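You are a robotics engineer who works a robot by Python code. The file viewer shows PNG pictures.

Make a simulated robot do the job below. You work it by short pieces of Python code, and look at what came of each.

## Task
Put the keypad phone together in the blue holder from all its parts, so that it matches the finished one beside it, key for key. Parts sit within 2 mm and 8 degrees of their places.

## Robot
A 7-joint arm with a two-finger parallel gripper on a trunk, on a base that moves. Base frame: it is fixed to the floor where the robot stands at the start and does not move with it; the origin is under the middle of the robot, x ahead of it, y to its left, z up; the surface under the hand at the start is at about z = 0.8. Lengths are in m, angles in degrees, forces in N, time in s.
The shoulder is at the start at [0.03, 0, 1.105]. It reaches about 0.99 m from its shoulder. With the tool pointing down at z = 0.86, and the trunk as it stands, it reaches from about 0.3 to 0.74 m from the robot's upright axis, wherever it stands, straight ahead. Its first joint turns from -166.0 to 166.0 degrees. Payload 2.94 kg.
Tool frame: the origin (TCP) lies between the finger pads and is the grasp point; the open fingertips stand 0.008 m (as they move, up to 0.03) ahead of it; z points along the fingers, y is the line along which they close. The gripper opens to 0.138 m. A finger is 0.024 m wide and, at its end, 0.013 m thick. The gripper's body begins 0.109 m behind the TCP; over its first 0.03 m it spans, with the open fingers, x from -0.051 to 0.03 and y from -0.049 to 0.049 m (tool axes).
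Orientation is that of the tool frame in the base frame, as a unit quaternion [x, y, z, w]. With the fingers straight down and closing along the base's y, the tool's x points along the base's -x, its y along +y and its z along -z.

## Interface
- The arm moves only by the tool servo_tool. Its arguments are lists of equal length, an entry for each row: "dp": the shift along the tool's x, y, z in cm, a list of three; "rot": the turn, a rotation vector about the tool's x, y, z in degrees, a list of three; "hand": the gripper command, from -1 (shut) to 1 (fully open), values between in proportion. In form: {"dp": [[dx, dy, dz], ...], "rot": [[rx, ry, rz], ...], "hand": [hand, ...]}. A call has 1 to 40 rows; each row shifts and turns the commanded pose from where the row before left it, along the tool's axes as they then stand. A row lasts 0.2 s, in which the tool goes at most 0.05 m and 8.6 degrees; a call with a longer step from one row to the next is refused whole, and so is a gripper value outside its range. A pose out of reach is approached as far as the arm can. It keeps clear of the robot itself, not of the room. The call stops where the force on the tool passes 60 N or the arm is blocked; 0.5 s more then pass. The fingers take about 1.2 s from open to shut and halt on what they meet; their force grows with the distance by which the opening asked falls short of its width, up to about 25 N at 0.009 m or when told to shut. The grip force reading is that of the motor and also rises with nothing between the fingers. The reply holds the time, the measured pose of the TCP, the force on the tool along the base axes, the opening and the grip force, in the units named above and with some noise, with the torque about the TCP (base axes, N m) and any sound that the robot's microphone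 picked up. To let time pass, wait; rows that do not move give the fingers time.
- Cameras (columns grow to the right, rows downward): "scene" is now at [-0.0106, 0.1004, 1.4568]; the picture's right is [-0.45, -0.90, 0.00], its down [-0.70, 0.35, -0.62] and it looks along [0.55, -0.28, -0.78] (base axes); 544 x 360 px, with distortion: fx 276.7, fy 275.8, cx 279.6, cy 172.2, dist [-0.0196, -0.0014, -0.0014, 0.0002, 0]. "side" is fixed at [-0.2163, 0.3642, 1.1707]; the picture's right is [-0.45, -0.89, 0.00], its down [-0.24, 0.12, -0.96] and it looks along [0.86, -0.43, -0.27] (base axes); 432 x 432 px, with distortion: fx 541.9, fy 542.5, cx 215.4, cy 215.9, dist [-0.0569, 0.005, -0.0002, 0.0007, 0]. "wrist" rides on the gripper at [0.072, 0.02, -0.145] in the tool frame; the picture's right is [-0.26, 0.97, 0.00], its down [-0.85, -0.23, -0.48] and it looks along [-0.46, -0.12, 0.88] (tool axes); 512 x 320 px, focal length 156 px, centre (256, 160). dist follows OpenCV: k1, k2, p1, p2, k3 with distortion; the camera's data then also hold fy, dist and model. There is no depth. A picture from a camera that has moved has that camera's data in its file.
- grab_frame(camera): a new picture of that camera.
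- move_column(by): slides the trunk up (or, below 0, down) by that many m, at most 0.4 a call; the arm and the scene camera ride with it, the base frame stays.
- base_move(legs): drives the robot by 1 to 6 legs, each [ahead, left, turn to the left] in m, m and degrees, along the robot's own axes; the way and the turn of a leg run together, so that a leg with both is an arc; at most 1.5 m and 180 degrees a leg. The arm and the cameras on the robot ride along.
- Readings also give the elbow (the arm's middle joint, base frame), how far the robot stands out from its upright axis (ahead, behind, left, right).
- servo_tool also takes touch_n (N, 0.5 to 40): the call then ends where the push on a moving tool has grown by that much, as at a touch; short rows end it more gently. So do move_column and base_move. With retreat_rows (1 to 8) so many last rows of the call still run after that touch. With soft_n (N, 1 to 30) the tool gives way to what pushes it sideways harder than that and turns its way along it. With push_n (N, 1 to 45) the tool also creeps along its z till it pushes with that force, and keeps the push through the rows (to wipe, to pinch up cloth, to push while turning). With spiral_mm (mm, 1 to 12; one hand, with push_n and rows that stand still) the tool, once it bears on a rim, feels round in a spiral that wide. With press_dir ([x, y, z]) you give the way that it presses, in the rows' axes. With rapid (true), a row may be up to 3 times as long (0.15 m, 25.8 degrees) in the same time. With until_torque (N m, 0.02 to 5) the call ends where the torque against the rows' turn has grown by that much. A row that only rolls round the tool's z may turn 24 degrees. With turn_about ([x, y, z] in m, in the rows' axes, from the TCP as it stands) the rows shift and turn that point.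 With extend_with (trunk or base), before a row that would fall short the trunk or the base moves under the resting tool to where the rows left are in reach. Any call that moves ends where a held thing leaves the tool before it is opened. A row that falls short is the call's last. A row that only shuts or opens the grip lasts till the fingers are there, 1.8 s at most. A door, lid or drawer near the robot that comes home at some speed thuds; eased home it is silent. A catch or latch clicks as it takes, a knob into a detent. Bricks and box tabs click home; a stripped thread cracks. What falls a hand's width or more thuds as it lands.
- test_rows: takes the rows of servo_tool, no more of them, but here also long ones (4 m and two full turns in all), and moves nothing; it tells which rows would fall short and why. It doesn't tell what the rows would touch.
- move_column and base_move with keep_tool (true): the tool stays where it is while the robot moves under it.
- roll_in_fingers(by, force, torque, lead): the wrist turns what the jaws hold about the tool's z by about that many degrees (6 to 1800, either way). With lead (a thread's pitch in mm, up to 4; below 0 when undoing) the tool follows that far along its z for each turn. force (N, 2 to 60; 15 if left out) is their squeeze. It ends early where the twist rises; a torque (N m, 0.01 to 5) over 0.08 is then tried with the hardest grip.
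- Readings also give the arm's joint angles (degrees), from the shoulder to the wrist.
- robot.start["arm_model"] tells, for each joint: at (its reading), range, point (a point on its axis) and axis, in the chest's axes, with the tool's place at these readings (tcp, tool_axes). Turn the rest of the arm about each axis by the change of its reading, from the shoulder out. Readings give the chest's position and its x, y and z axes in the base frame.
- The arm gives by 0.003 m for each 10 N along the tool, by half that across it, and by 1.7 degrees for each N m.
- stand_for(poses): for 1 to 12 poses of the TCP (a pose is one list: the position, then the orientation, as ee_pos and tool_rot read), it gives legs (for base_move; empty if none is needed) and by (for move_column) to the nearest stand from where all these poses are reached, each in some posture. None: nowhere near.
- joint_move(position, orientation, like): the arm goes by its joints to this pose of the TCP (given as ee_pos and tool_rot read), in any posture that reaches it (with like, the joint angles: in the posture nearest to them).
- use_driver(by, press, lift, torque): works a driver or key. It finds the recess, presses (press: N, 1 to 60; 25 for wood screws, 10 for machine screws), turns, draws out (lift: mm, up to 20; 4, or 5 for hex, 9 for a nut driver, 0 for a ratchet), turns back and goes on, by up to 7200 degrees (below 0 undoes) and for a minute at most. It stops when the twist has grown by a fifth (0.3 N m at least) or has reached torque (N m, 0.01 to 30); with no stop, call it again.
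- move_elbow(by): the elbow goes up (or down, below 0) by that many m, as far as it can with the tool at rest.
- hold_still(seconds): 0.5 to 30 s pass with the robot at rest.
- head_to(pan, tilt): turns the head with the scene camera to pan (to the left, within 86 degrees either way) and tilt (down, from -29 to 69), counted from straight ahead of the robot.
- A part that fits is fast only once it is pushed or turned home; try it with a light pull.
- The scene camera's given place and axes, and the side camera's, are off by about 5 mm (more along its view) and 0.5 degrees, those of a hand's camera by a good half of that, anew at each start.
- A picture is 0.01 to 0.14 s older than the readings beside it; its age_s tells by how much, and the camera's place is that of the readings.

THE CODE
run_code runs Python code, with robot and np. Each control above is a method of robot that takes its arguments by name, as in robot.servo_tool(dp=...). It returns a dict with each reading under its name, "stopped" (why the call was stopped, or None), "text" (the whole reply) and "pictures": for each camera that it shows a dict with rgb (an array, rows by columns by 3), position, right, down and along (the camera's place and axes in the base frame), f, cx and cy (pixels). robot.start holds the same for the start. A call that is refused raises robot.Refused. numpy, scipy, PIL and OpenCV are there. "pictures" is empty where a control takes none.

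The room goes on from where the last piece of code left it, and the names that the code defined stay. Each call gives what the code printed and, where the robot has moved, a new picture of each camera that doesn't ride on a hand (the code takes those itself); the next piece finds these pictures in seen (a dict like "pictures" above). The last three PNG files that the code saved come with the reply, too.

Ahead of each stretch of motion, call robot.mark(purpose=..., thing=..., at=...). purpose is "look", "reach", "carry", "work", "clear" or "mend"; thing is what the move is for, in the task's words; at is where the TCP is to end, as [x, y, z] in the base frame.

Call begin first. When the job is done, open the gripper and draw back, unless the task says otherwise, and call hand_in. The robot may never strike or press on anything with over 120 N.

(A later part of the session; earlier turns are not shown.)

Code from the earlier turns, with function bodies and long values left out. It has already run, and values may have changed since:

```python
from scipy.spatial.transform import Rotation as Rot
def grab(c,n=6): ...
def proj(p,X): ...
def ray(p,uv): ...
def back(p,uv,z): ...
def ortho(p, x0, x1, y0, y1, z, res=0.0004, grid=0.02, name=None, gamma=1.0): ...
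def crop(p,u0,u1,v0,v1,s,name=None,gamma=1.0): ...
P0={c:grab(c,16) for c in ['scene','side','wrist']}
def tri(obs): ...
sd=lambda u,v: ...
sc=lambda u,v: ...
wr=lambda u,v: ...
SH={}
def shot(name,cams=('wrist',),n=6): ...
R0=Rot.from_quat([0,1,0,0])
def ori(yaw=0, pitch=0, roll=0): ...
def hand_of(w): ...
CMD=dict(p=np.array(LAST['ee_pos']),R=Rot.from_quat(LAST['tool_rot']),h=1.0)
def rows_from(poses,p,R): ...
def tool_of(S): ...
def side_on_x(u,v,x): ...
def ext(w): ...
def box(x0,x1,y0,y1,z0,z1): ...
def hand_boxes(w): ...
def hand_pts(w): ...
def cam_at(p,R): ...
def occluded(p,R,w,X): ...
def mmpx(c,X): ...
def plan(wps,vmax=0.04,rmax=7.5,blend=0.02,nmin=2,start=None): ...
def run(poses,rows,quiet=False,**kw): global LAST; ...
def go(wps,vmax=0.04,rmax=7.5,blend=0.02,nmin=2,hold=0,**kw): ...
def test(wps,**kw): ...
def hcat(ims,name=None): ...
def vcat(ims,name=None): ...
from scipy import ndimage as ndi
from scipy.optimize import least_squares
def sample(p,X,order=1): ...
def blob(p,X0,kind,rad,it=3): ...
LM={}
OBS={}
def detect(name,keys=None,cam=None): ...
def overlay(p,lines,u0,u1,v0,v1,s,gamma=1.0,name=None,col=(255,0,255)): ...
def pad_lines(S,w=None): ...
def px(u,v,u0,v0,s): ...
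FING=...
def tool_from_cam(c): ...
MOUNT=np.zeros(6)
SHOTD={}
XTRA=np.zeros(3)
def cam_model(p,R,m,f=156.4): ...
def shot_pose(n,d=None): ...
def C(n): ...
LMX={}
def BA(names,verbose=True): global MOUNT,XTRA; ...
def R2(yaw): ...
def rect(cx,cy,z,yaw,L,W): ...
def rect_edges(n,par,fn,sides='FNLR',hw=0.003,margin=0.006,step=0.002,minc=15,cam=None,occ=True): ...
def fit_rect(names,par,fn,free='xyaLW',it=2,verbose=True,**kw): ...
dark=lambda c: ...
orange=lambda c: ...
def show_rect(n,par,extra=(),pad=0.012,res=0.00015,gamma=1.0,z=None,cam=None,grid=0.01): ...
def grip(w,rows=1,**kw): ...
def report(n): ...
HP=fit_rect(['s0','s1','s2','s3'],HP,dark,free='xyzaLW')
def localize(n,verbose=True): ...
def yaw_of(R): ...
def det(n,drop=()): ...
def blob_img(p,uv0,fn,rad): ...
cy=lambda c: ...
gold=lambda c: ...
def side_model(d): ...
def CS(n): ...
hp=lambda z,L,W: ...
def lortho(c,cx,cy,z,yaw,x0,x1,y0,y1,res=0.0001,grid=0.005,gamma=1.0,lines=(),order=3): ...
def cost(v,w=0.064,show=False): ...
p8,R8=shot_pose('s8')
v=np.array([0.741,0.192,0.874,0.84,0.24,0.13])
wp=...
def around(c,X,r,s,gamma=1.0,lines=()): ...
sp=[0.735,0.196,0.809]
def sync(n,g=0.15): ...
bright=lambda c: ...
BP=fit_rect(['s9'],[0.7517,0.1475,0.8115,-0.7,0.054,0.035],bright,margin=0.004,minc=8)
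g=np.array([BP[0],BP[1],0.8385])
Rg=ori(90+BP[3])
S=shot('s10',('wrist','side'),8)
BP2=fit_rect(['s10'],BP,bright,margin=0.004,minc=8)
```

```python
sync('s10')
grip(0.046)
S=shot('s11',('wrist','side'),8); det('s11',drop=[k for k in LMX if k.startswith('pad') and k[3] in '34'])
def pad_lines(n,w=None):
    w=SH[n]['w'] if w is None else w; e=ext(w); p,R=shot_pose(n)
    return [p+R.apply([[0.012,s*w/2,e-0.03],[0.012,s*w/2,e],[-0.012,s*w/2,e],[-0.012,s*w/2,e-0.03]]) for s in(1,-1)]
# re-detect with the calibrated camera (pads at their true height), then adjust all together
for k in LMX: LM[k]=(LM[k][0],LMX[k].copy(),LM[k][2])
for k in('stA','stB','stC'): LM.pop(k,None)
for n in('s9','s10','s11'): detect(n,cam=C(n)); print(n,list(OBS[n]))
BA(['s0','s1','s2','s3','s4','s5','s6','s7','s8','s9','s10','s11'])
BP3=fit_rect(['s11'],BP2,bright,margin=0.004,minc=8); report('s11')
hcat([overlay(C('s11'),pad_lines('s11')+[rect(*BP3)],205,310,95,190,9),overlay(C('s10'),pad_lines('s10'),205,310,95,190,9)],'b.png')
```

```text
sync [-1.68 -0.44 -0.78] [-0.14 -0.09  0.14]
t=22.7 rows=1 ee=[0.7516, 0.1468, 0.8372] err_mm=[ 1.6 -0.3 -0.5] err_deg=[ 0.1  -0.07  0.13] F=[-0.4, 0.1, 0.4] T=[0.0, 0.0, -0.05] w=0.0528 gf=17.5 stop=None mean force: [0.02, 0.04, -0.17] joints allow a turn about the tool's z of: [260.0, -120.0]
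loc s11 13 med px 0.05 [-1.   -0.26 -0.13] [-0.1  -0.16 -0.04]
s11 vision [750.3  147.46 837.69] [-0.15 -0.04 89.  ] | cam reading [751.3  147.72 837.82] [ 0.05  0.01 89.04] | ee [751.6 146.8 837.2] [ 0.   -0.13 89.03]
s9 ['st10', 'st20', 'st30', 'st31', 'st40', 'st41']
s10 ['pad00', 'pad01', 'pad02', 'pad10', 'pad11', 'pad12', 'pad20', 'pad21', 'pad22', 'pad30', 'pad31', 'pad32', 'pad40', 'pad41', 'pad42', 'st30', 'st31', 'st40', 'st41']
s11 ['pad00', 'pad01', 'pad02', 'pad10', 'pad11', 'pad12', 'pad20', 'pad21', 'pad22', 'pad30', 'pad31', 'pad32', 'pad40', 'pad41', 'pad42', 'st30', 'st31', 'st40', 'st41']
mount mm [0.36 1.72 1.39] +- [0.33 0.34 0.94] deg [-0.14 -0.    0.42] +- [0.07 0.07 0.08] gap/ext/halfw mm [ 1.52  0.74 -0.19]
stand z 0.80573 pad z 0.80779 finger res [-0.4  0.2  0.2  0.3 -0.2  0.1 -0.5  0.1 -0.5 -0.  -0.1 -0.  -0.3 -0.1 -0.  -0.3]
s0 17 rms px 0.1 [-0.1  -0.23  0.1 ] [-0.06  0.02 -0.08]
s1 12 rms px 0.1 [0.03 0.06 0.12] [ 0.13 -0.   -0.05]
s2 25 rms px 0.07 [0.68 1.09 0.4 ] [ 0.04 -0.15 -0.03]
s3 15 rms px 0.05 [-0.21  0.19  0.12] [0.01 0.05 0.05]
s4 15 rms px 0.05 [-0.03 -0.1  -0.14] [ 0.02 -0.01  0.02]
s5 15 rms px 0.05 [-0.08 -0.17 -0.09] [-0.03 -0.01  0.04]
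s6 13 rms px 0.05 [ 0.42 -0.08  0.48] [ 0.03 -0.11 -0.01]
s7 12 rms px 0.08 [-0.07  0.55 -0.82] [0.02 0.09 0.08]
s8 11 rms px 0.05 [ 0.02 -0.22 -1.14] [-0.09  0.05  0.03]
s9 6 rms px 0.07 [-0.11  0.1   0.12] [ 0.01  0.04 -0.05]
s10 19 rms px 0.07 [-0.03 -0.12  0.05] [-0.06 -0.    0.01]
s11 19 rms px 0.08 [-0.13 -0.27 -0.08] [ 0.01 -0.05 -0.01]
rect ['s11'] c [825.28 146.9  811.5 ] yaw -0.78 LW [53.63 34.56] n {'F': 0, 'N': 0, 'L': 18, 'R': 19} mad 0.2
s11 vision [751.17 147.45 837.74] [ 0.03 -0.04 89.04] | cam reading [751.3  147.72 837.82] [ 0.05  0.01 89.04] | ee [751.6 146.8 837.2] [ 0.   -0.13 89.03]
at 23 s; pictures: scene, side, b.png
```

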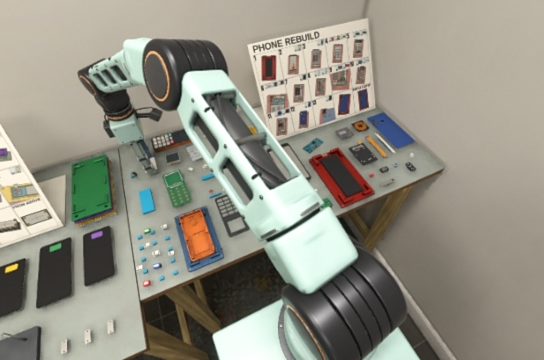

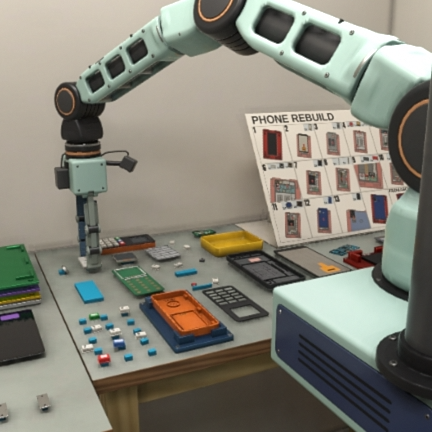

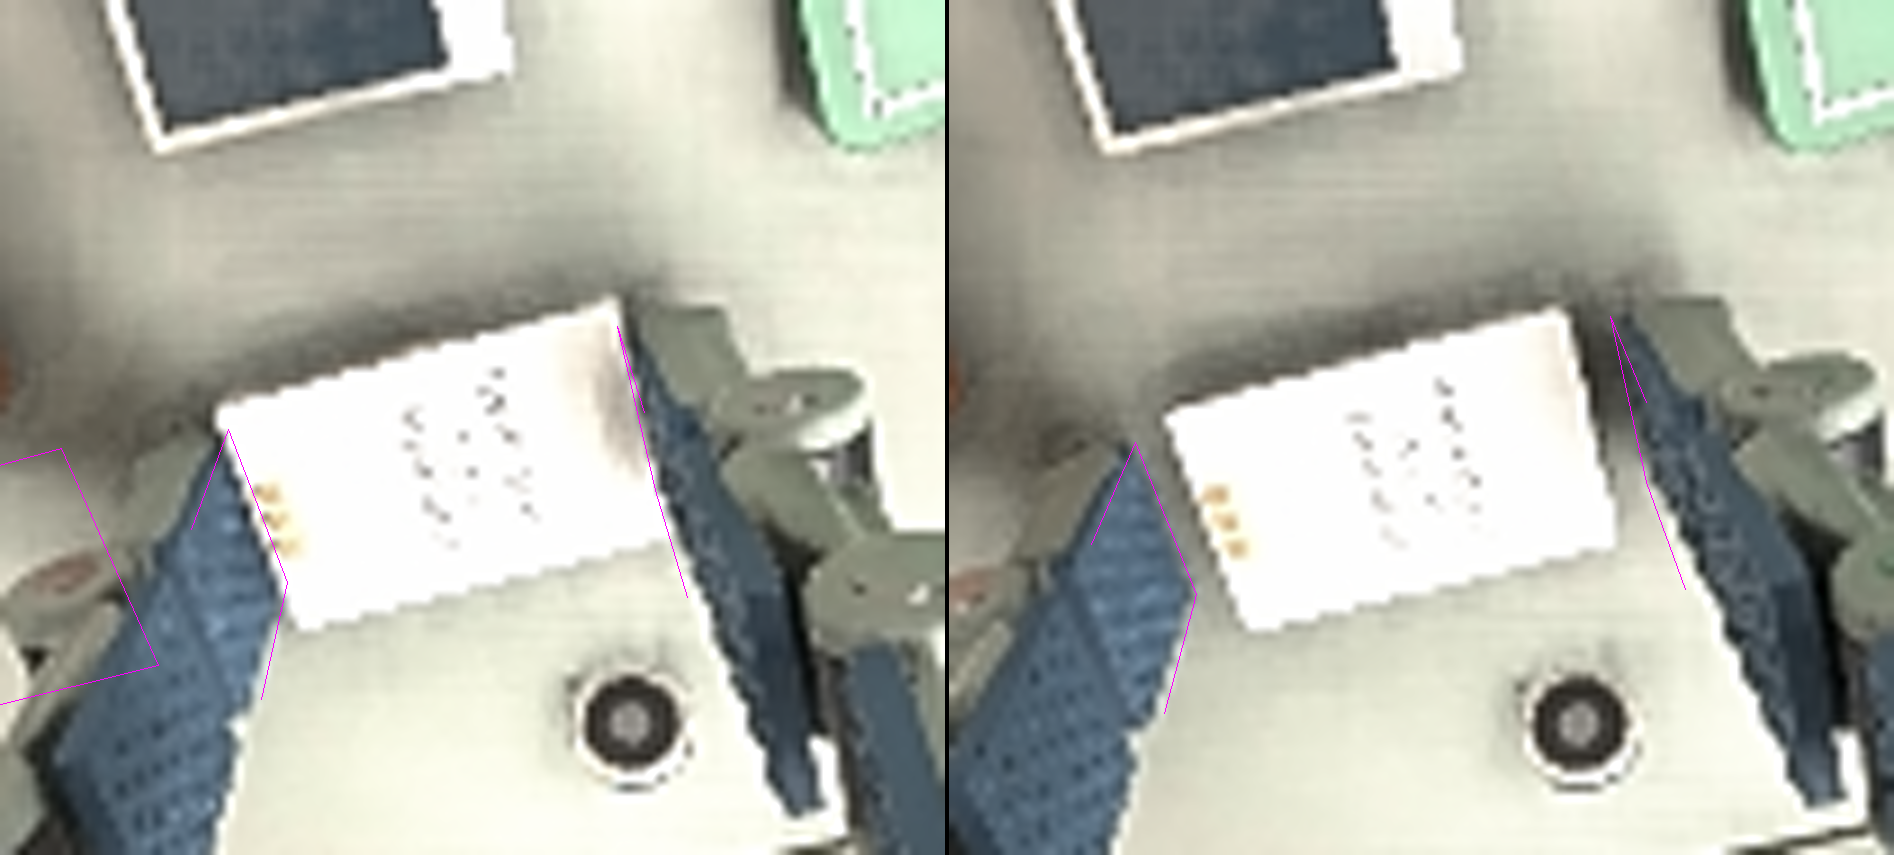

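```python
_blob0=blob
def blob(p,X0,kind,rad,it=3):
    if kind!='hole': return _blob0(p,X0,kind,rad,it)
    X=np.array(X0,float); dx,dy=np.meshgrid(np.arange(-0.0066,0.00661,0.0002),np.arange(-0.0088,0.00881,0.0002),indexing='ij')
    for i in range(it):
        Xs=np.stack([X[0]+dx,X[1]+dy,np.full_like(dx,X[2])],-1); uv=proj(p,Xs)
        if uv[...,0].min()<0 or uv[...,0].max()>511 or uv[...,1].min()<0 or uv[...,1].max()>319: return None
        v=sample(p,Xs)[...,1]; lo=np.percentile(v,12); hi=np.percentile(v,70)
        if hi-lo<50: return None
        wgt=np.clip((v-lo)/(hi-lo)*2.5-0.75,0,1); lab,_=ndi.label(wgt>0.6); l=lab[lab.shape[0]//2,lab.shape[1]//2]
        if l==0: return None
        wgt=wgt*ndi.binary_dilation(lab==l,iterations=3)
        X[0]+=(wgt*dx).sum()/wgt.sum(); X[1]+=(wgt*dy).sum()/wgt.sum()
    return X,wgt.sum()*0.04
HP=fit_rect(['s0','s1','s2','s3'],HP,dark,free='xyzaLW')
SP8=fit_rect(['s8'],[0.458,0.08,0.8215,-1.0,0.1324,0.0584],orange,margin=0.008)
hcat([ortho(C(n),0.41,0.56,-0.06,0.02,0.802,0.00016,grid=0.01) for n in('s2','s5','s1')],'a.png')
crop(P0['side'],195,275,278,328,18,'b.png',gamma=0.7)
```

```text
rect ['s0', 's1', 's2', 's3'] c [458.37  80.55 809.51] yaw -1.09 LW [120.28  40.95] n {'F': 60, 'N': 45, 'L': 187, 'R': 193} mad 0.24
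rect ['s8'] c [458.15  80.4  821.5 ] yaw -1.18 LW [133.61  58.6 ] n {'F': 20, 'N': 22, 'L': 23, 'R': 44} mad 0.14
at 23 s; pictures: a.png, b.png
```

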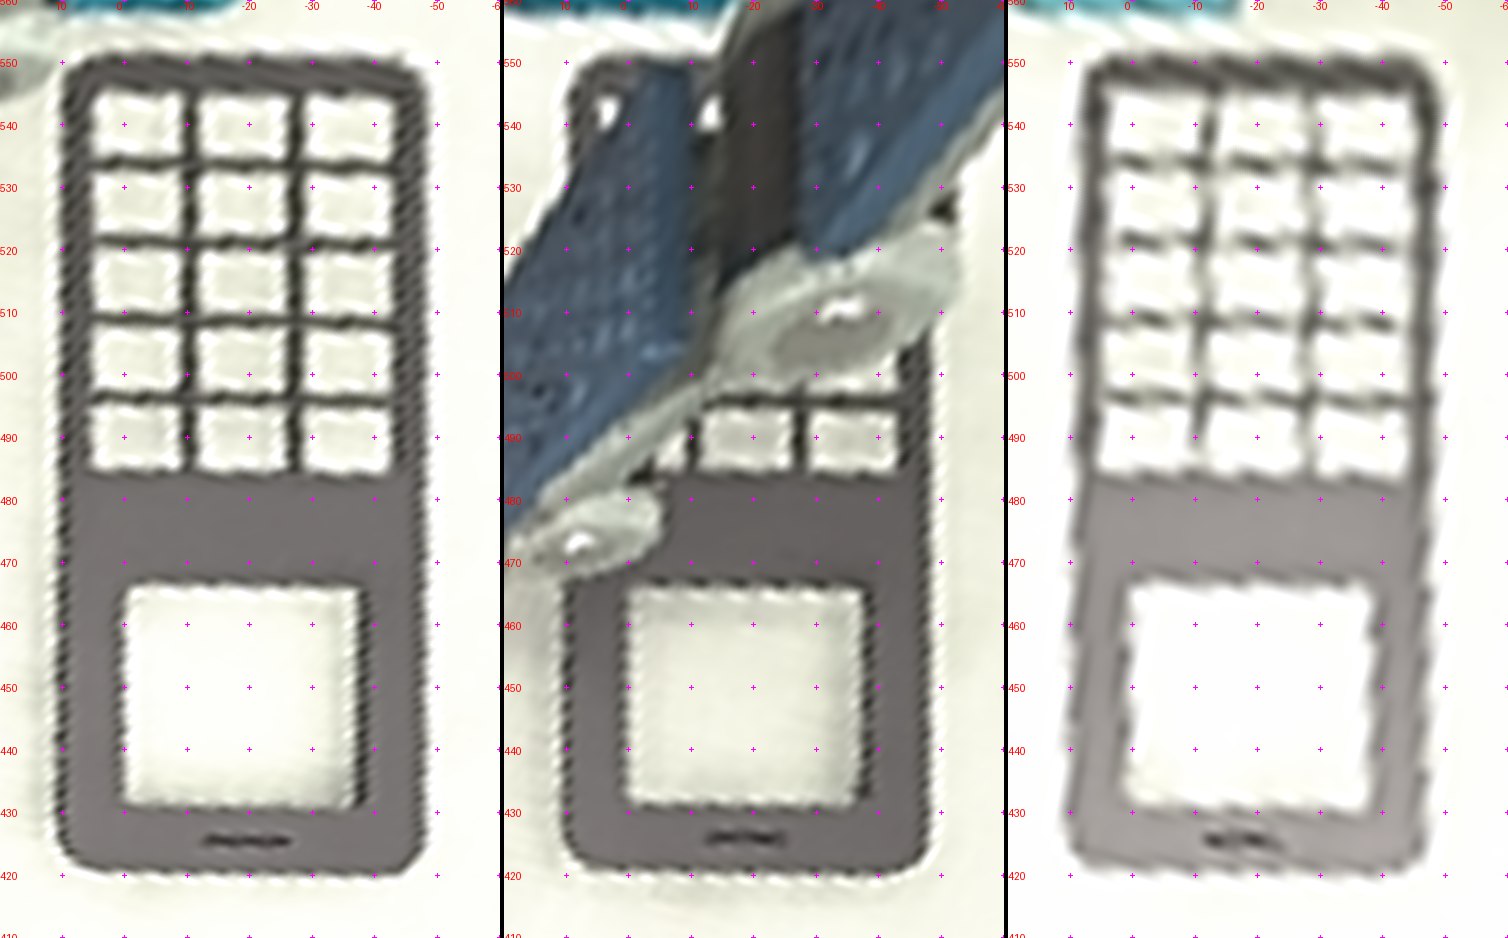

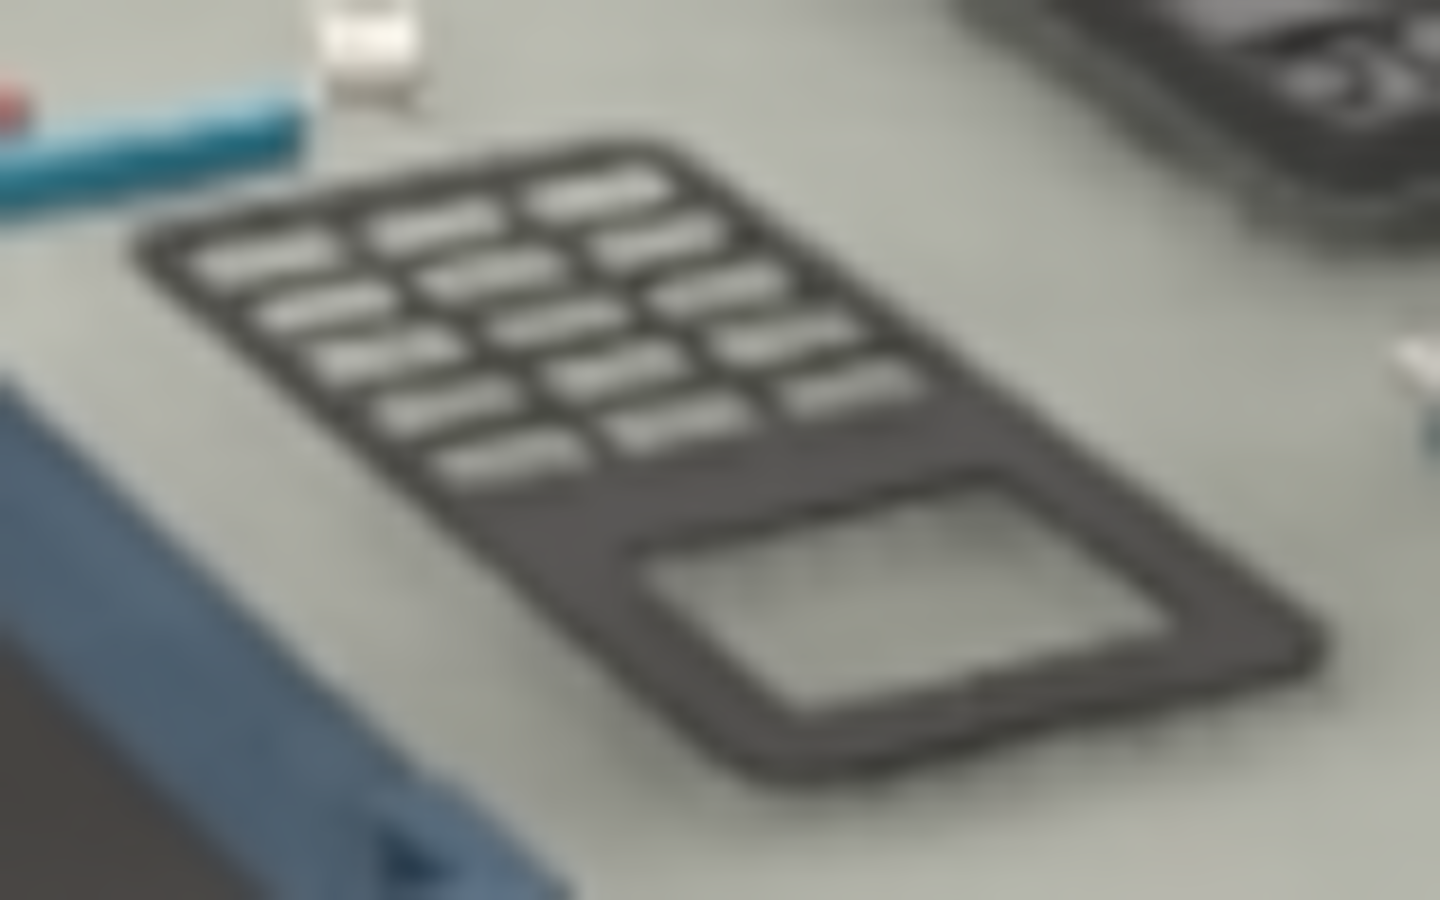

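```python
for i in range(5):
    for j in range(3): LM[f'ho{i}{j}']=('hole',np.array([0.4896+0.0125*i,-0.002-0.017*j-0.0001*i,0.802]),0.008)
o=detect('s2',cam=C('s2'))
for k in o:
    if k.startswith('ho'): LMX[k]=o[k][1].copy(); LM[k]=('hole',o[k][1].copy(),0.008)
print({k:(LMX[k][:2]*1000).round(1).tolist() for k in LMX if k.startswith('ho')})
SH_C=np.array([0.45815,0.0805]); SH_YAW=-1.1
def shl(x,y,z): return np.r_[SH_C,0]+R2(SH_YAW)@[x,y,0]+[0,0,z]
sync('s11',0)
ZB_PICK=CMD['p'][2]
t=shl(-0.0223,0,0.858)
robot.mark(purpose='carry',thing='battery into its bay in the shell',at=[t[0],t[1],0.8442])
wp=[(CMD['p']+[-0.002,0,0.034],None),(t+[0.006,0.002,0.018],ori(90+SH_YAW)),(t,ori(90+SH_YAW))]
print(test(wp))
go(wp,blend=0.018)
GONE=[]
def det(n,verbose=True):
    keys=[k for k in LMX if not any(k.startswith(g) for g in GONE)]
    detect(n,keys=keys,cam=C(n)); localize(n,False); detect(n,keys=keys,cam=C(n)); localize(n,verbose)
    if verbose: report(n)
S=shot('s12',('wrist','side'),8); det('s12'); print(list(OBS['s12']))
SP12=fit_rect(['s12'],SP8,orange,margin=0.008)
crop(S['wrist'],60,420,0,240,4,'a.png',gamma=1.5)
crop(S['side'],130,245,250,365,9,'b.png')
```

```text
{'ho00': [490.1, -1.6], 'ho01': [489.9, -18.6], 'ho02': [489.6, -35.5], 'ho10': [502.7, -1.6], 'ho11': [502.5, -18.6], 'ho12': [502.1, -35.5], 'ho20': [515.2, -1.7], 'ho21': [514.9, -18.7], 'ho22': [514.5, -35.8], 'ho30': [527.6, -1.9], 'ho31': [527.4, -18.7], 'ho32': [527.1, -35.7], 'ho41': [539.8, -18.9], 'ho42': [539.5, -35.7]}
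sync [1.19 0.32 0.02] [0.06 0.01 0.14]
every row is in reach
t=25.5 rows=12 ee=[0.4365, 0.0802, 0.8574] err_mm=[ 0.6 -0.7 -0.6] err_deg=[ 0.08 -0.08  0.13] F=[0.2, -0.2, -0.6] T=[0.04, 0.03, -0.01] w=0.0528 gf=16.2 stop=None joints allow a turn about the tool's z of: [300.0, -170.0]
   q [-3.0, 22.5, 25.5, 134.0, -21.1, 27.0, -43.4] chest [0.1004, -0.0704, 1.1044]
loc s12 33 med px 0.08 [ 0.1   1.61 -0.56] [ 0.02  0.   -0.1 ]
s12 vision [435.79  81.37 856.29] [ 0.11  0.09 88.94] | cam reading [435.69  79.76 856.86] [ 0.1   0.1  89.04] | ee [436.5  80.2 857.4] [ 0.   -0.13 89.03]
['pad00', 'pad01', 'pad02', 'pad10', 'pad11', 'pad12', 'pad20', 'pad21', 'pad22', 'pad30', 'pad31', 'pad32', 'pad40', 'pad41', 'pad42', 'st20', 'st22', 'st30', 'st31', 'ho00', 'ho01', 'ho02', 'ho10', 'ho11', 'ho12', 'ho20', 'ho21', 'ho22', 'ho30', 'ho31', 'ho32', 'ho41', 'ho42']
rect ['s12'] c [457.96  80.71 821.5 ] yaw -0.86 LW [132.41  60.4 ] n {'F': 15, 'N': 6, 'L': 32, 'R': 59} mad 0.12
at 26 s; pictures: scene, side, a.png, b.png
```

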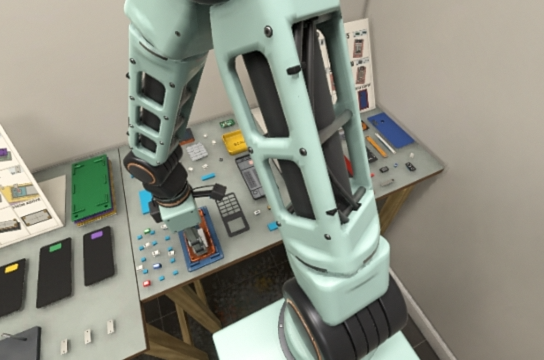

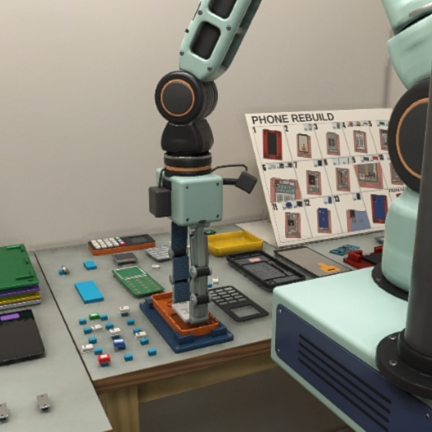

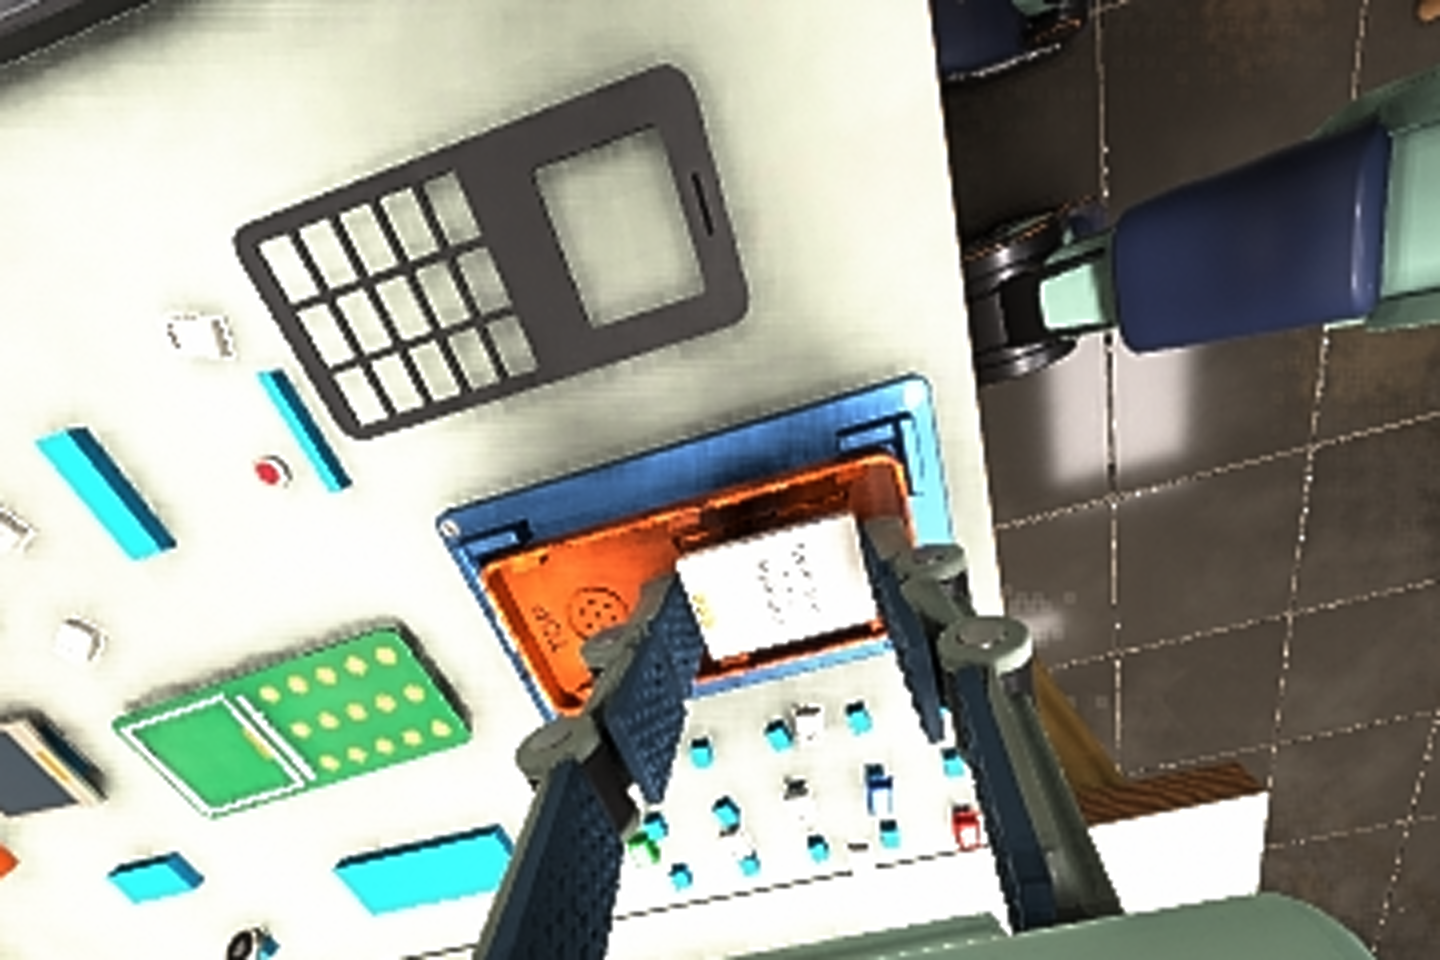

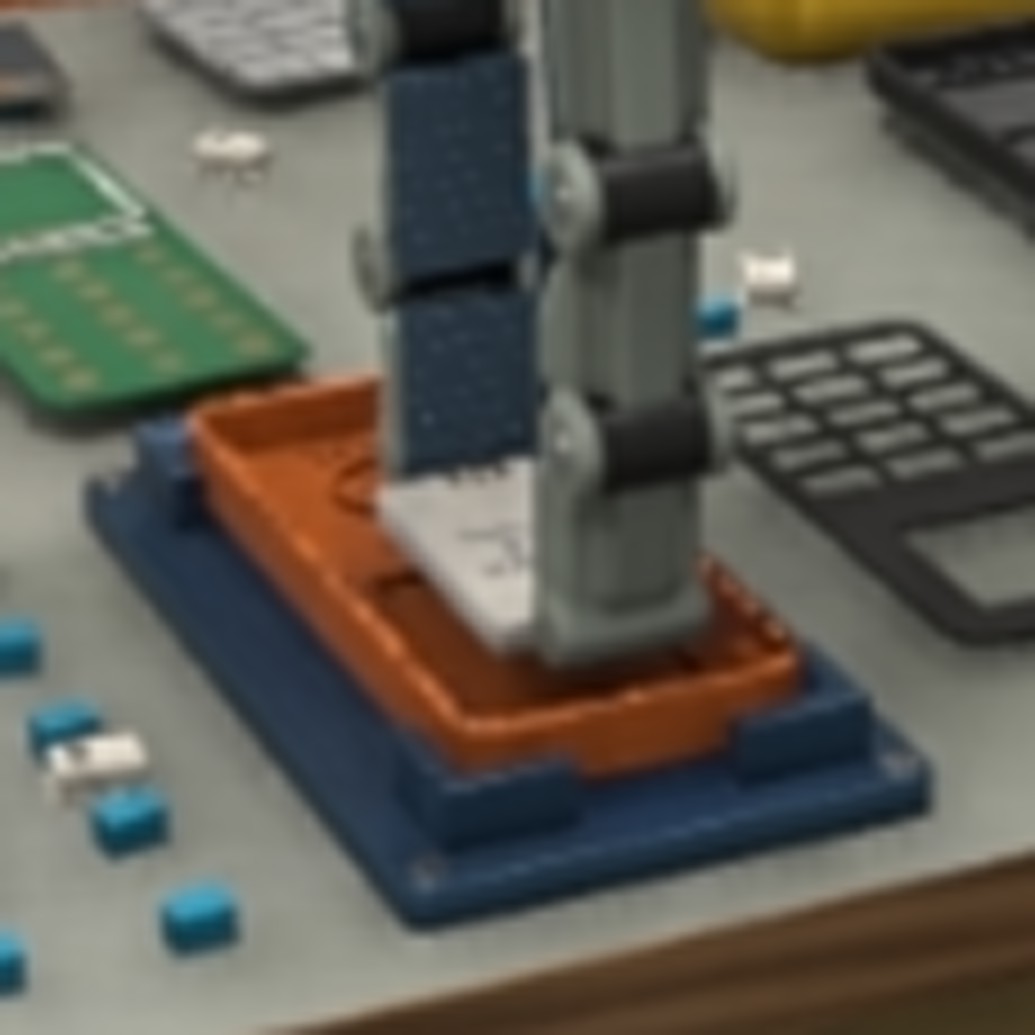

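```python
from scipy.sparse import lil_matrix
def BA(names,verbose=True):
    global MOUNT,XTRA
    keys=[k for k in LM if sum(k in OBS[n] for n in names)>=2]
    x0=np.r_[MOUNT,XTRA,np.concatenate([SHOTD.get(n,np.zeros(6)) for n in names]),np.concatenate([LMX.get(k,LM[k][1]) for k in keys])]
    idx={n:[i for i,k in enumerate(keys) if k in OBS[n]] for n in names}; uv={n:np.array([OBS[n][keys[i]][0] for i in idx[n]]) for n in names}
    base={n:tool_from_cam(SH[n]['wrist']) for n in names}
    groups=[[i for i,k in enumerate(keys) if k.startswith(g)] for g in('st','pad','ho')]; groups=[g for g in groups if g]
    def f(x,split=False):
        m=x[:6]; e=x[6:9]; D=x[9:9+6*len(names)].reshape(-1,6); X=x[9+6*len(names):].reshape(-1,3); r=[]
        for n,d in zip(names,D):
            if len(idx[n])==0: r.append(np.zeros(0)); continue
            p,R=base[n]; c=cam_model(p+d[:3],Rot.from_rotvec(d[3:])*R,m); r.append((proj(c,X[idx[n]])-uv[n]).ravel()/0.15)
        c=cam_model(np.zeros(3),Rot.identity(),m)
        rf=np.concatenate([(proj(c,np.array([sx*(0.012+e[2]),sy*(w/2+e[0]),ext(w)+e[1]]))-q)/0.5 for w,sy,sx,q in FING])
        if split: return r,rf
        pri=[m[:3]/0.003,m[3:]/np.radians(0.35),e/[0.0015,0.001,0.001],(D/[0.0006,0.0006,0.0006,0.0014,0.0014,0.0014]).ravel()]+[(X[g,2]-X[g,2].mean())/0.0001 for g in groups]
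        return np.concatenate(r+[rf]+pri)
    s=least_squares(f,x0,loss='soft_l1',f_scale=1.5,x_scale=1e-3,max_nfev=25)
    x=s.x; MOUNT=x[:6]; XTRA=x[6:9]
    for i,n in enumerate(names): SHOTD[n]=x[9+6*i:15+6*i]
    for i,k in enumerate(keys): LMX[k]=x[9+6*len(names)+3*i:][:3]; LM[k]=(LM[k][0],LMX[k].copy(),LM[k][2])
    sd_=np.sqrt(np.diag(np.linalg.pinv(s.jac.T@s.jac))); r,rf=f(x,True)
    print('mount mm',(MOUNT[:3]*1000).round(2),'+-',(sd_[:3]*1000).round(2),'deg',np.degrees(MOUNT[3:]).round(2),'+-',np.degrees(sd_[3:6]).round(2),'gap/ext/halfw mm',(XTRA*1000).round(2))
    print('group z',[np.mean([LMX[keys[i]][2] for i in g]).round(5) for g in groups])
    if verbose:
        for n,ri in zip(names,r): print(n,len(ri)//2,'rms px',round(float(np.sqrt(np.mean(ri**2))*0.15),2) if len(ri) else None,(SHOTD[n][:3]*1000).round(2),np.degrees(SHOTD[n][3:]).round(2))
def localize(n,verbose=True):
    o=OBS[n]; keys=[k for k in o if k in LMX]; p,R=tool_from_cam(SH[n]['wrist'])
    if not keys: SHOTD[n]=np.zeros(6); print('no landmarks'); return
    X=np.array([LMX[k] for k in keys]); uv=np.array([o[k][0] for k in keys])
    def f(d,cau=True):
        r=(proj(cam_model(p+d[:3],Rot.from_rotvec(d[3:])*R,MOUNT),X)-uv).ravel()/0.12
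        if cau: r=np.sign(r)*np.sqrt(2*2.25*(np.sqrt(1+r*r/2.25)-1))
        return np.r_[r,d/[0.0007,0.0007,0.0007,0.0013,0.0013,0.0013]]
    s=least_squares(f,np.zeros(6),x_scale=1e-3); SHOTD[n]=s.x
    if verbose: print('loc',n,len(keys),'med px',np.median(np.abs(s.fun[:-6])*0.12).round(2),(s.x[:3]*1000).round(2),np.degrees(s.x[3:]).round(2))
ALL=[f's{i}' for i in range(13)]
for n in ALL: detect(n,cam=C(n))
BA(ALL)
HP=fit_rect(['s0','s1','s2','s3'],HP,dark,free='xyzaLW')
SP8=fit_rect(['s8'],SP8,orange,margin=0.008); SP12=fit_rect(['s8',('s12','FNL')],SP8,orange,margin=0.008,free='xyzaLW')
report('s12')
p12,R12=shot_pose('s12'); zt=0.8107+p12[2]-shot_pose('s11')[0][2]
B12=fit_rect([('s12','LR')],[p12[0],p12[1],zt,-1,0.053,0.0346],bright,margin=0.004,minc=8,free='yaW')
B10=fit_rect(['s9','s10'],BP2,bright,margin=0.004,minc=8,free='xyzaLW')
hcat([lortho(C(n),*SH_C,0.8130,SH_YAW,-0.07,0.055,-0.034,0.034,0.00011,grid=0.01,gamma=1.2) for n in('s8','s12')],'a.png')
```

```text
mount mm [0.38 1.31 1.57] +- [0.34 0.31 0.97] deg [-0.18 -0.11  0.34] +- [0.06 0.05 0.09] gap/ext/halfw mm [ 1.28  0.2  -0.24]
group z [np.float64(0.8058), np.float64(0.80789), np.float64(0.80062)]
s0 32 rms px 0.09 [-0.44 -1.    0.41] [-0.02  0.04 -0.08]
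s1 27 rms px 0.1 [0.26 0.27 0.48] [ 0.05  0.01 -0.  ]
s2 38 rms px 0.07 [0.78 1.04 0.42] [ 0.07 -0.09 -0.02]
s3 31 rms px 0.06 [-0.38  0.35  0.41] [-0.   -0.03  0.07]
s4 29 rms px 0.05 [-0.03 -0.06 -0.07] [ 0.02 -0.03  0.01]
s5 11 rms px 0.05 [ 0.06 -0.23 -0.25] [-0.01 -0.01  0.04]
s6 11 rms px 0.04 [ 0.66 -0.17  0.53] [ 0.01 -0.03  0.01]
s7 13 rms px 0.06 [ 0.05  0.62 -1.26] [0.03 0.02 0.05]
s8 12 rms px 0.04 [ 0.18 -0.25 -1.54] [-0.03  0.02  0.02]
s9 6 rms px 0.05 [-0.45  0.1   0.13] [-0.01 -0.    0.  ]
s10 19 rms px 0.06 [-0.14 -0.4  -0.05] [-0.07 -0.04 -0.02]
s11 19 rms px 0.05 [-0.19 -0.57 -0.35] [-0.02 -0.03 -0.05]
s12 34 rms px 0.07 [-0.15  0.36  0.07] [ 0.   -0.03 -0.02]
rect ['s0', 's1', 's2', 's3'] c [458.86  80.23 809.32] yaw -1.01 LW [120.33  40.95] n {'F': 60, 'N': 45, 'L': 187, 'R': 193} mad 0.19
rect ['s8'] c [458.51  80.26 821.5 ] yaw -1.12 LW [133.37  58.43] n {'F': 21, 'N': 22, 'L': 25, 'R': 44} mad 0.16
rect ['s8', ('s12', 'FNL')] c [457.76  80.49 823.07] yaw -1.07 LW [131.83  57.86] n {'F': 34, 'N': 26, 'L': 54, 'R': 44} mad 0.13
s12 vision [435.54  80.11 856.92] [ 0.08  0.07 89.02] | cam reading [435.69  79.76 856.86] [ 0.1   0.1  89.04] | ee [436.5  80.2 857.4] [ 0.   -0.13 89.03]
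rect [('s12', 'LR')] c [435.54  80.78 830.16] yaw -1.41 LW [53.   35.74] n {'F': 0, 'N': 0, 'L': 23, 'R': 23} mad 0.14
rect ['s9', 's10'] c [751.95 151.   804.99] yaw -0.99 LW [55.44 35.84] n {'F': 28, 'N': 28, 'L': 48, 'R': 48} mad 0.12
at 26 s; pictures: a.png
```

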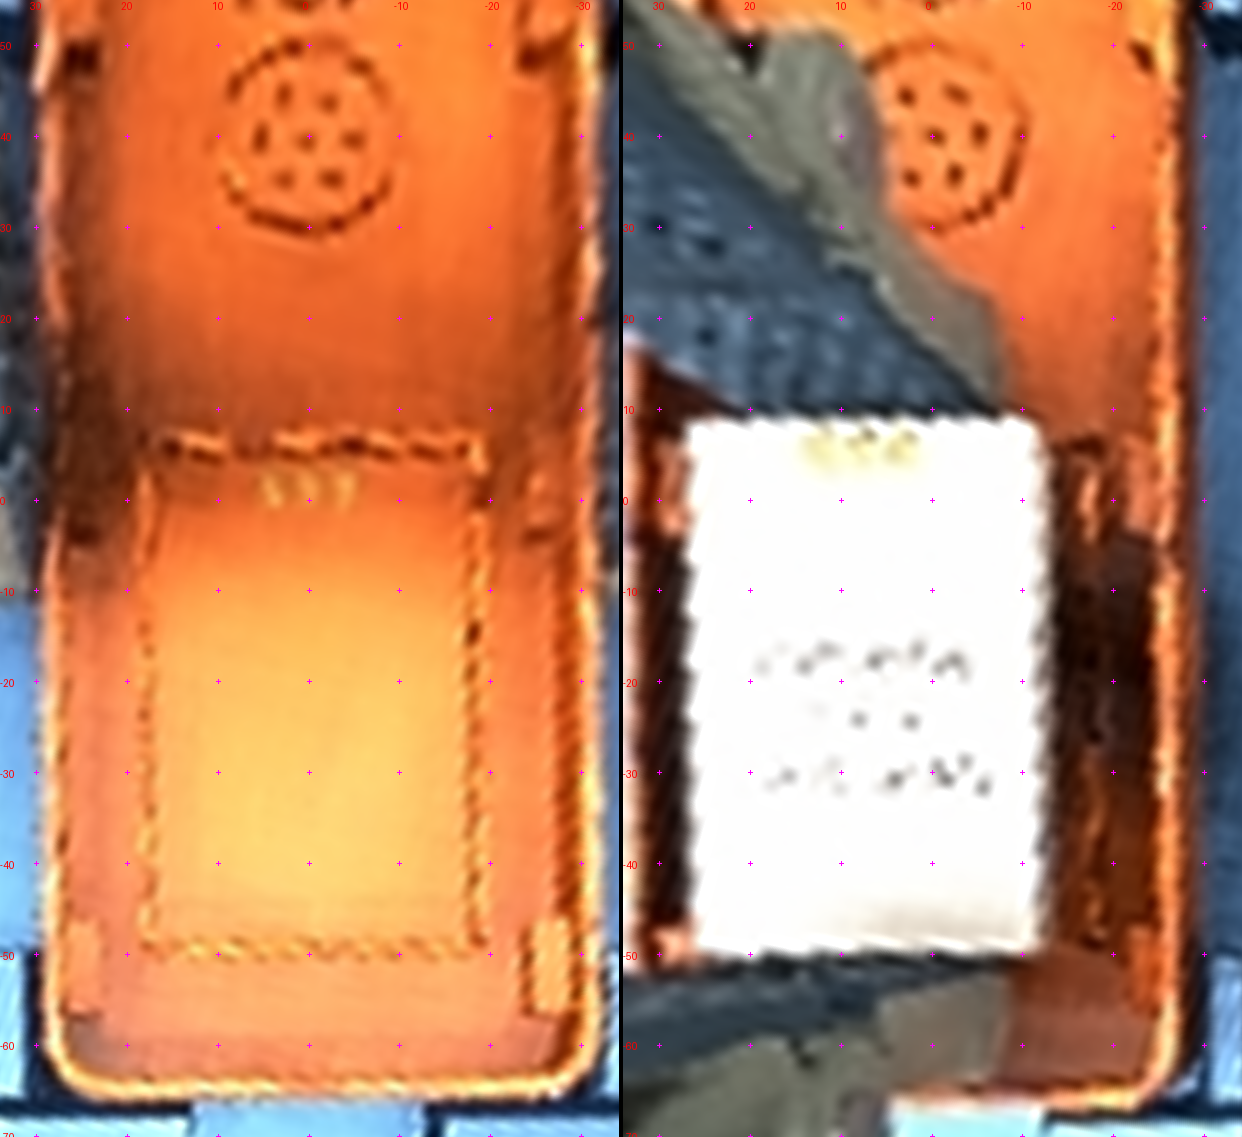

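```python
def tool_ortho(n,zt,x0,x1,y0,y1,res=0.0001,gamma=1.0,grid=0.005):
    """view of plane z=zt in the tool frame; up = -x_tool (ahead), left = +y_tool"""
    c=cam_model(np.zeros(3),R0,MOUNT); c['rgb']=SH[n]['wrist']['rgb']
    return lortho(c,0,0,-zt,0,x0,x1,y0,y1,res,grid,gamma)
hcat([tool_ortho(n,0.0267,-0.028,0.028,-0.032,0.032,0.0001,gamma=2) for n in('s11','s12')],'a.png')
```

```text
at 26 s; pictures: a.png
```

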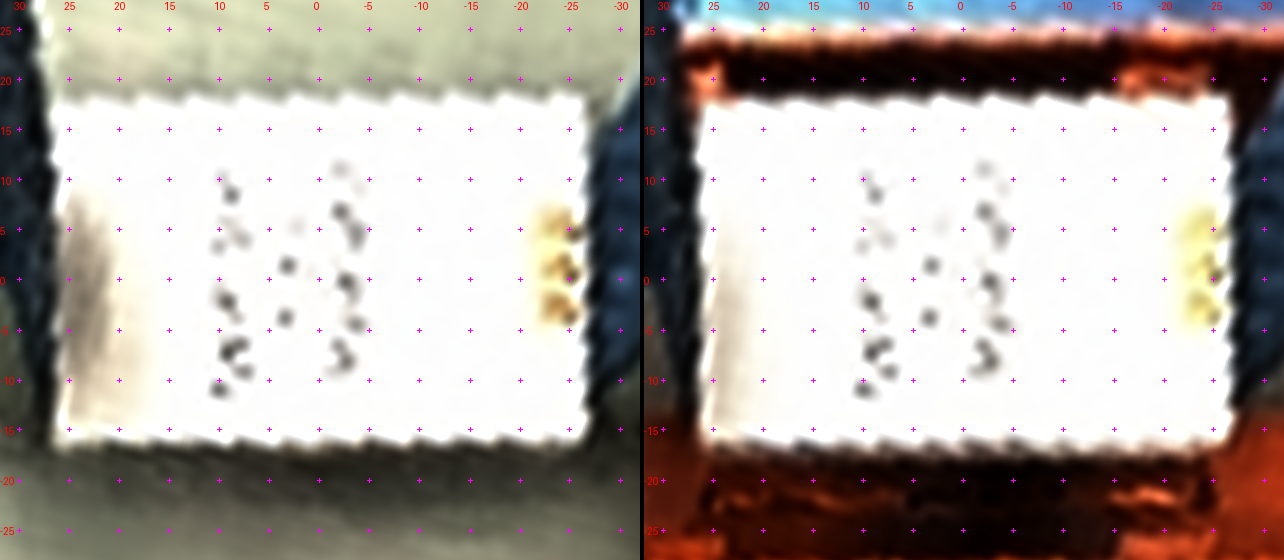

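```python
SH_C=np.array([0.45815,0.0804]); SH_YAW=-1.08
sync('s12')
t=shl(-0.022,0,0)-[0,0.0007,0]
go([([t[0],t[1],0.853],None),([t[0],t[1],0.8405],None)],vmax=0.003,blend=0.001,touch_n=5)
S=shot('s13',('wrist','side'),8); det('s13')
hcat([tool_ortho('s13',0.0267,-0.032,0.032,-0.044,0.046,0.0001,gamma=1),crop(S['side'],140,235,270,355,9)],'a.png')
```

```text
sync [-0.31 -0.82 -1.08] [0.   0.1  0.12]
t=27.4 rows=8 ee=[0.4381, 0.0808, 0.8452] err_mm=[1.9 0.7 4.7] err_deg=[ 0.08 -0.1   0.11] F=[0.0, -0.6, 0.7] T=[-0.04, -0.01, -0.01] w=0.0528 gf=16.0 stop=stopped in row 7: the force on the tool changed by as much as was asked; the commanded pose now lies on the row's line, as far along as the tool got joints allow a turn about the tool's z of: [300.0, -170.0] stopped in row 7: the force on the tool changed by as much as was asked; the commanded pose now lies on the row's line, as far along as the tool got
   q [-4.4, 24.3, 24.0, 133.8, -22.7, 25.4, -41.9] chest [0.1004, -0.0704, 1.1044]
loc s13 32 med px 0.06 [-0.98  0.66 -0.23] [-0.06  0.08  0.11]
s13 vision [436.86  80.65 846.01] [ 0.02  0.08 89.07] | cam reading [437.84  79.99 846.24] [ 0.01 -0.03 88.96] | ee [438.1  80.8 845.2] [ 0.   -0.13 89.03]
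at 27 s; pictures: scene, side, a.png
```

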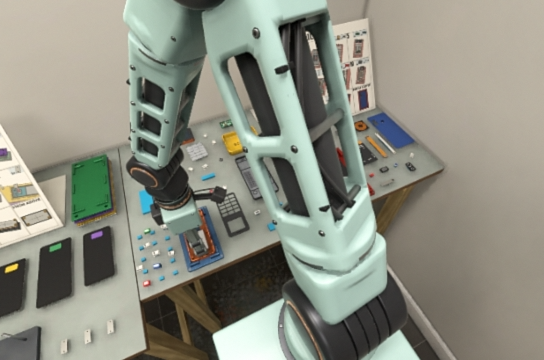

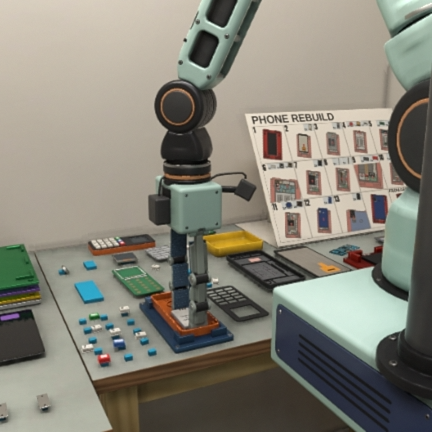

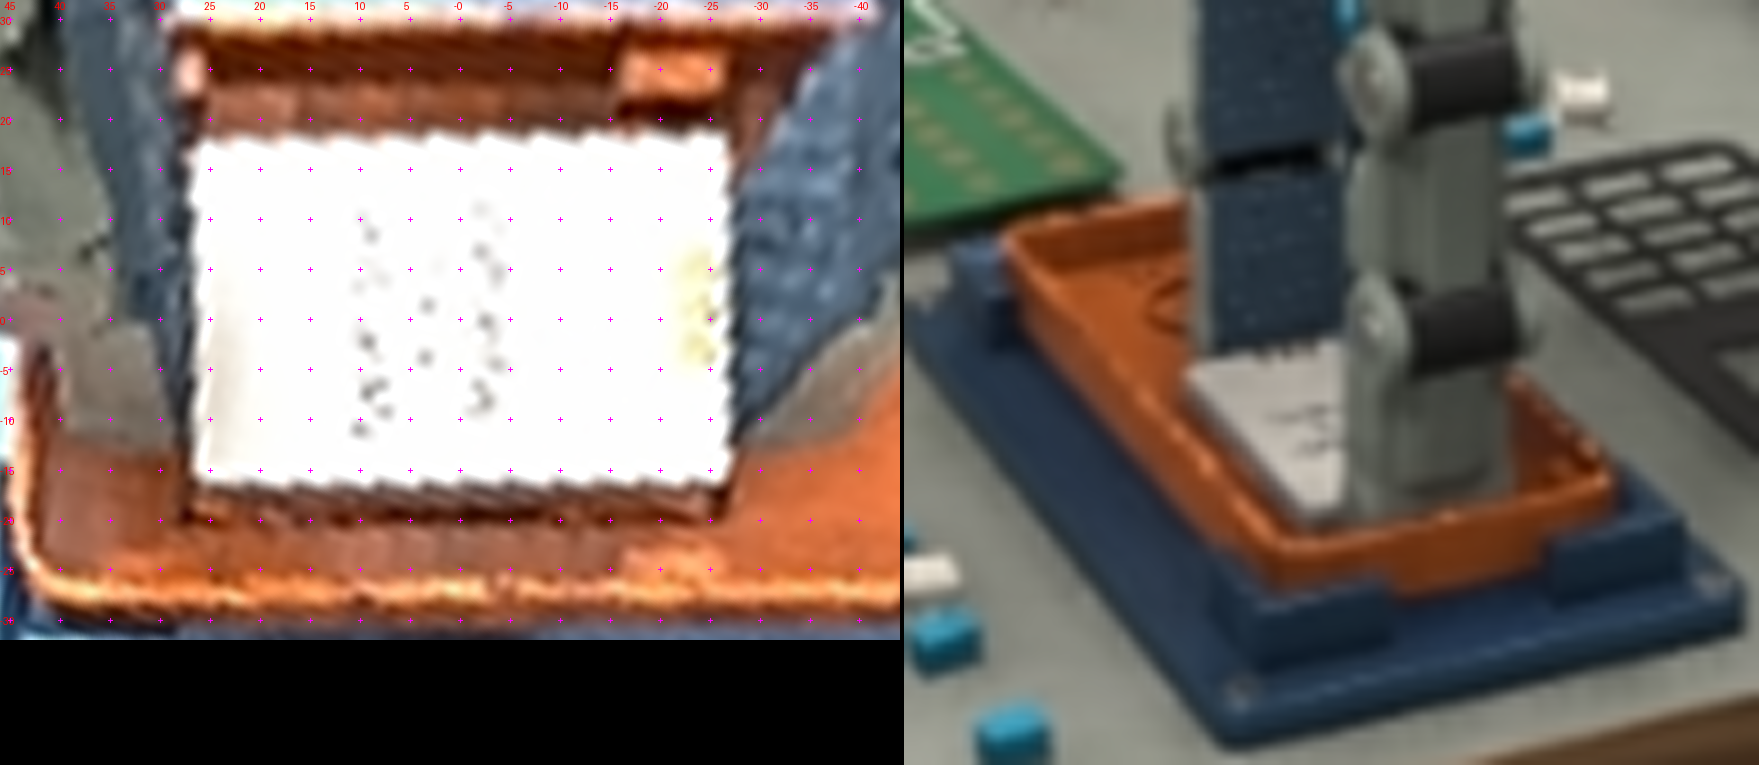

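```python
sync('s13',0)
go([([t[0],t[1],0.8461],None),([t[0],t[1],0.840],None)],vmax=0.0015,blend=0.0003,touch_n=7)
S=shot('s14',('wrist','side'),8); det('s14')
hcat([tool_ortho('s14',0.0267,-0.032,0.032,-0.044,0.046,0.0001,gamma=1),crop(S['side'],140,235,270,355,9)],'a.png')
```

```text
sync [-1.24 -0.15  0.81] [-0.04  0.05  0.15]
t=28.9 rows=7 ee=[0.4372, 0.0795, 0.8445] err_mm=[ 1.  -0.6  4.5] err_deg=[ 0.08 -0.1   0.11] F=[0.1, -0.4, 0.5] T=[0.0, -0.01, 0.01] w=0.0528 gf=16.7 stop=stopped in row 5: the force on the tool changed by as much as was asked; the commanded pose now lies on the row's line, as far along as the tool got joints allow a turn about the tool's z of: [300.0, -170.0] stopped in row 5: the force on the tool changed by as much as was asked; the commanded pose now lies on the row's line, as far along as the tool got
   q [-4.3, 24.2, 24.0, 133.9, -22.8, 25.4, -41.9] chest [0.1004, -0.0704, 1.1043]
loc s14 32 med px 0.05 [-0.18 -0.13 -0.49] [-0.04  0.06  0.04]
s14 vision [436.31  79.75 845.84] [ 0.    0.05 89.07] | cam reading [436.49  79.88 846.33] [-0.01 -0.03 89.02] | ee [437.2  79.5 844.5] [ 0.   -0.13 89.03]
at 29 s; pictures: scene, side, a.png
```

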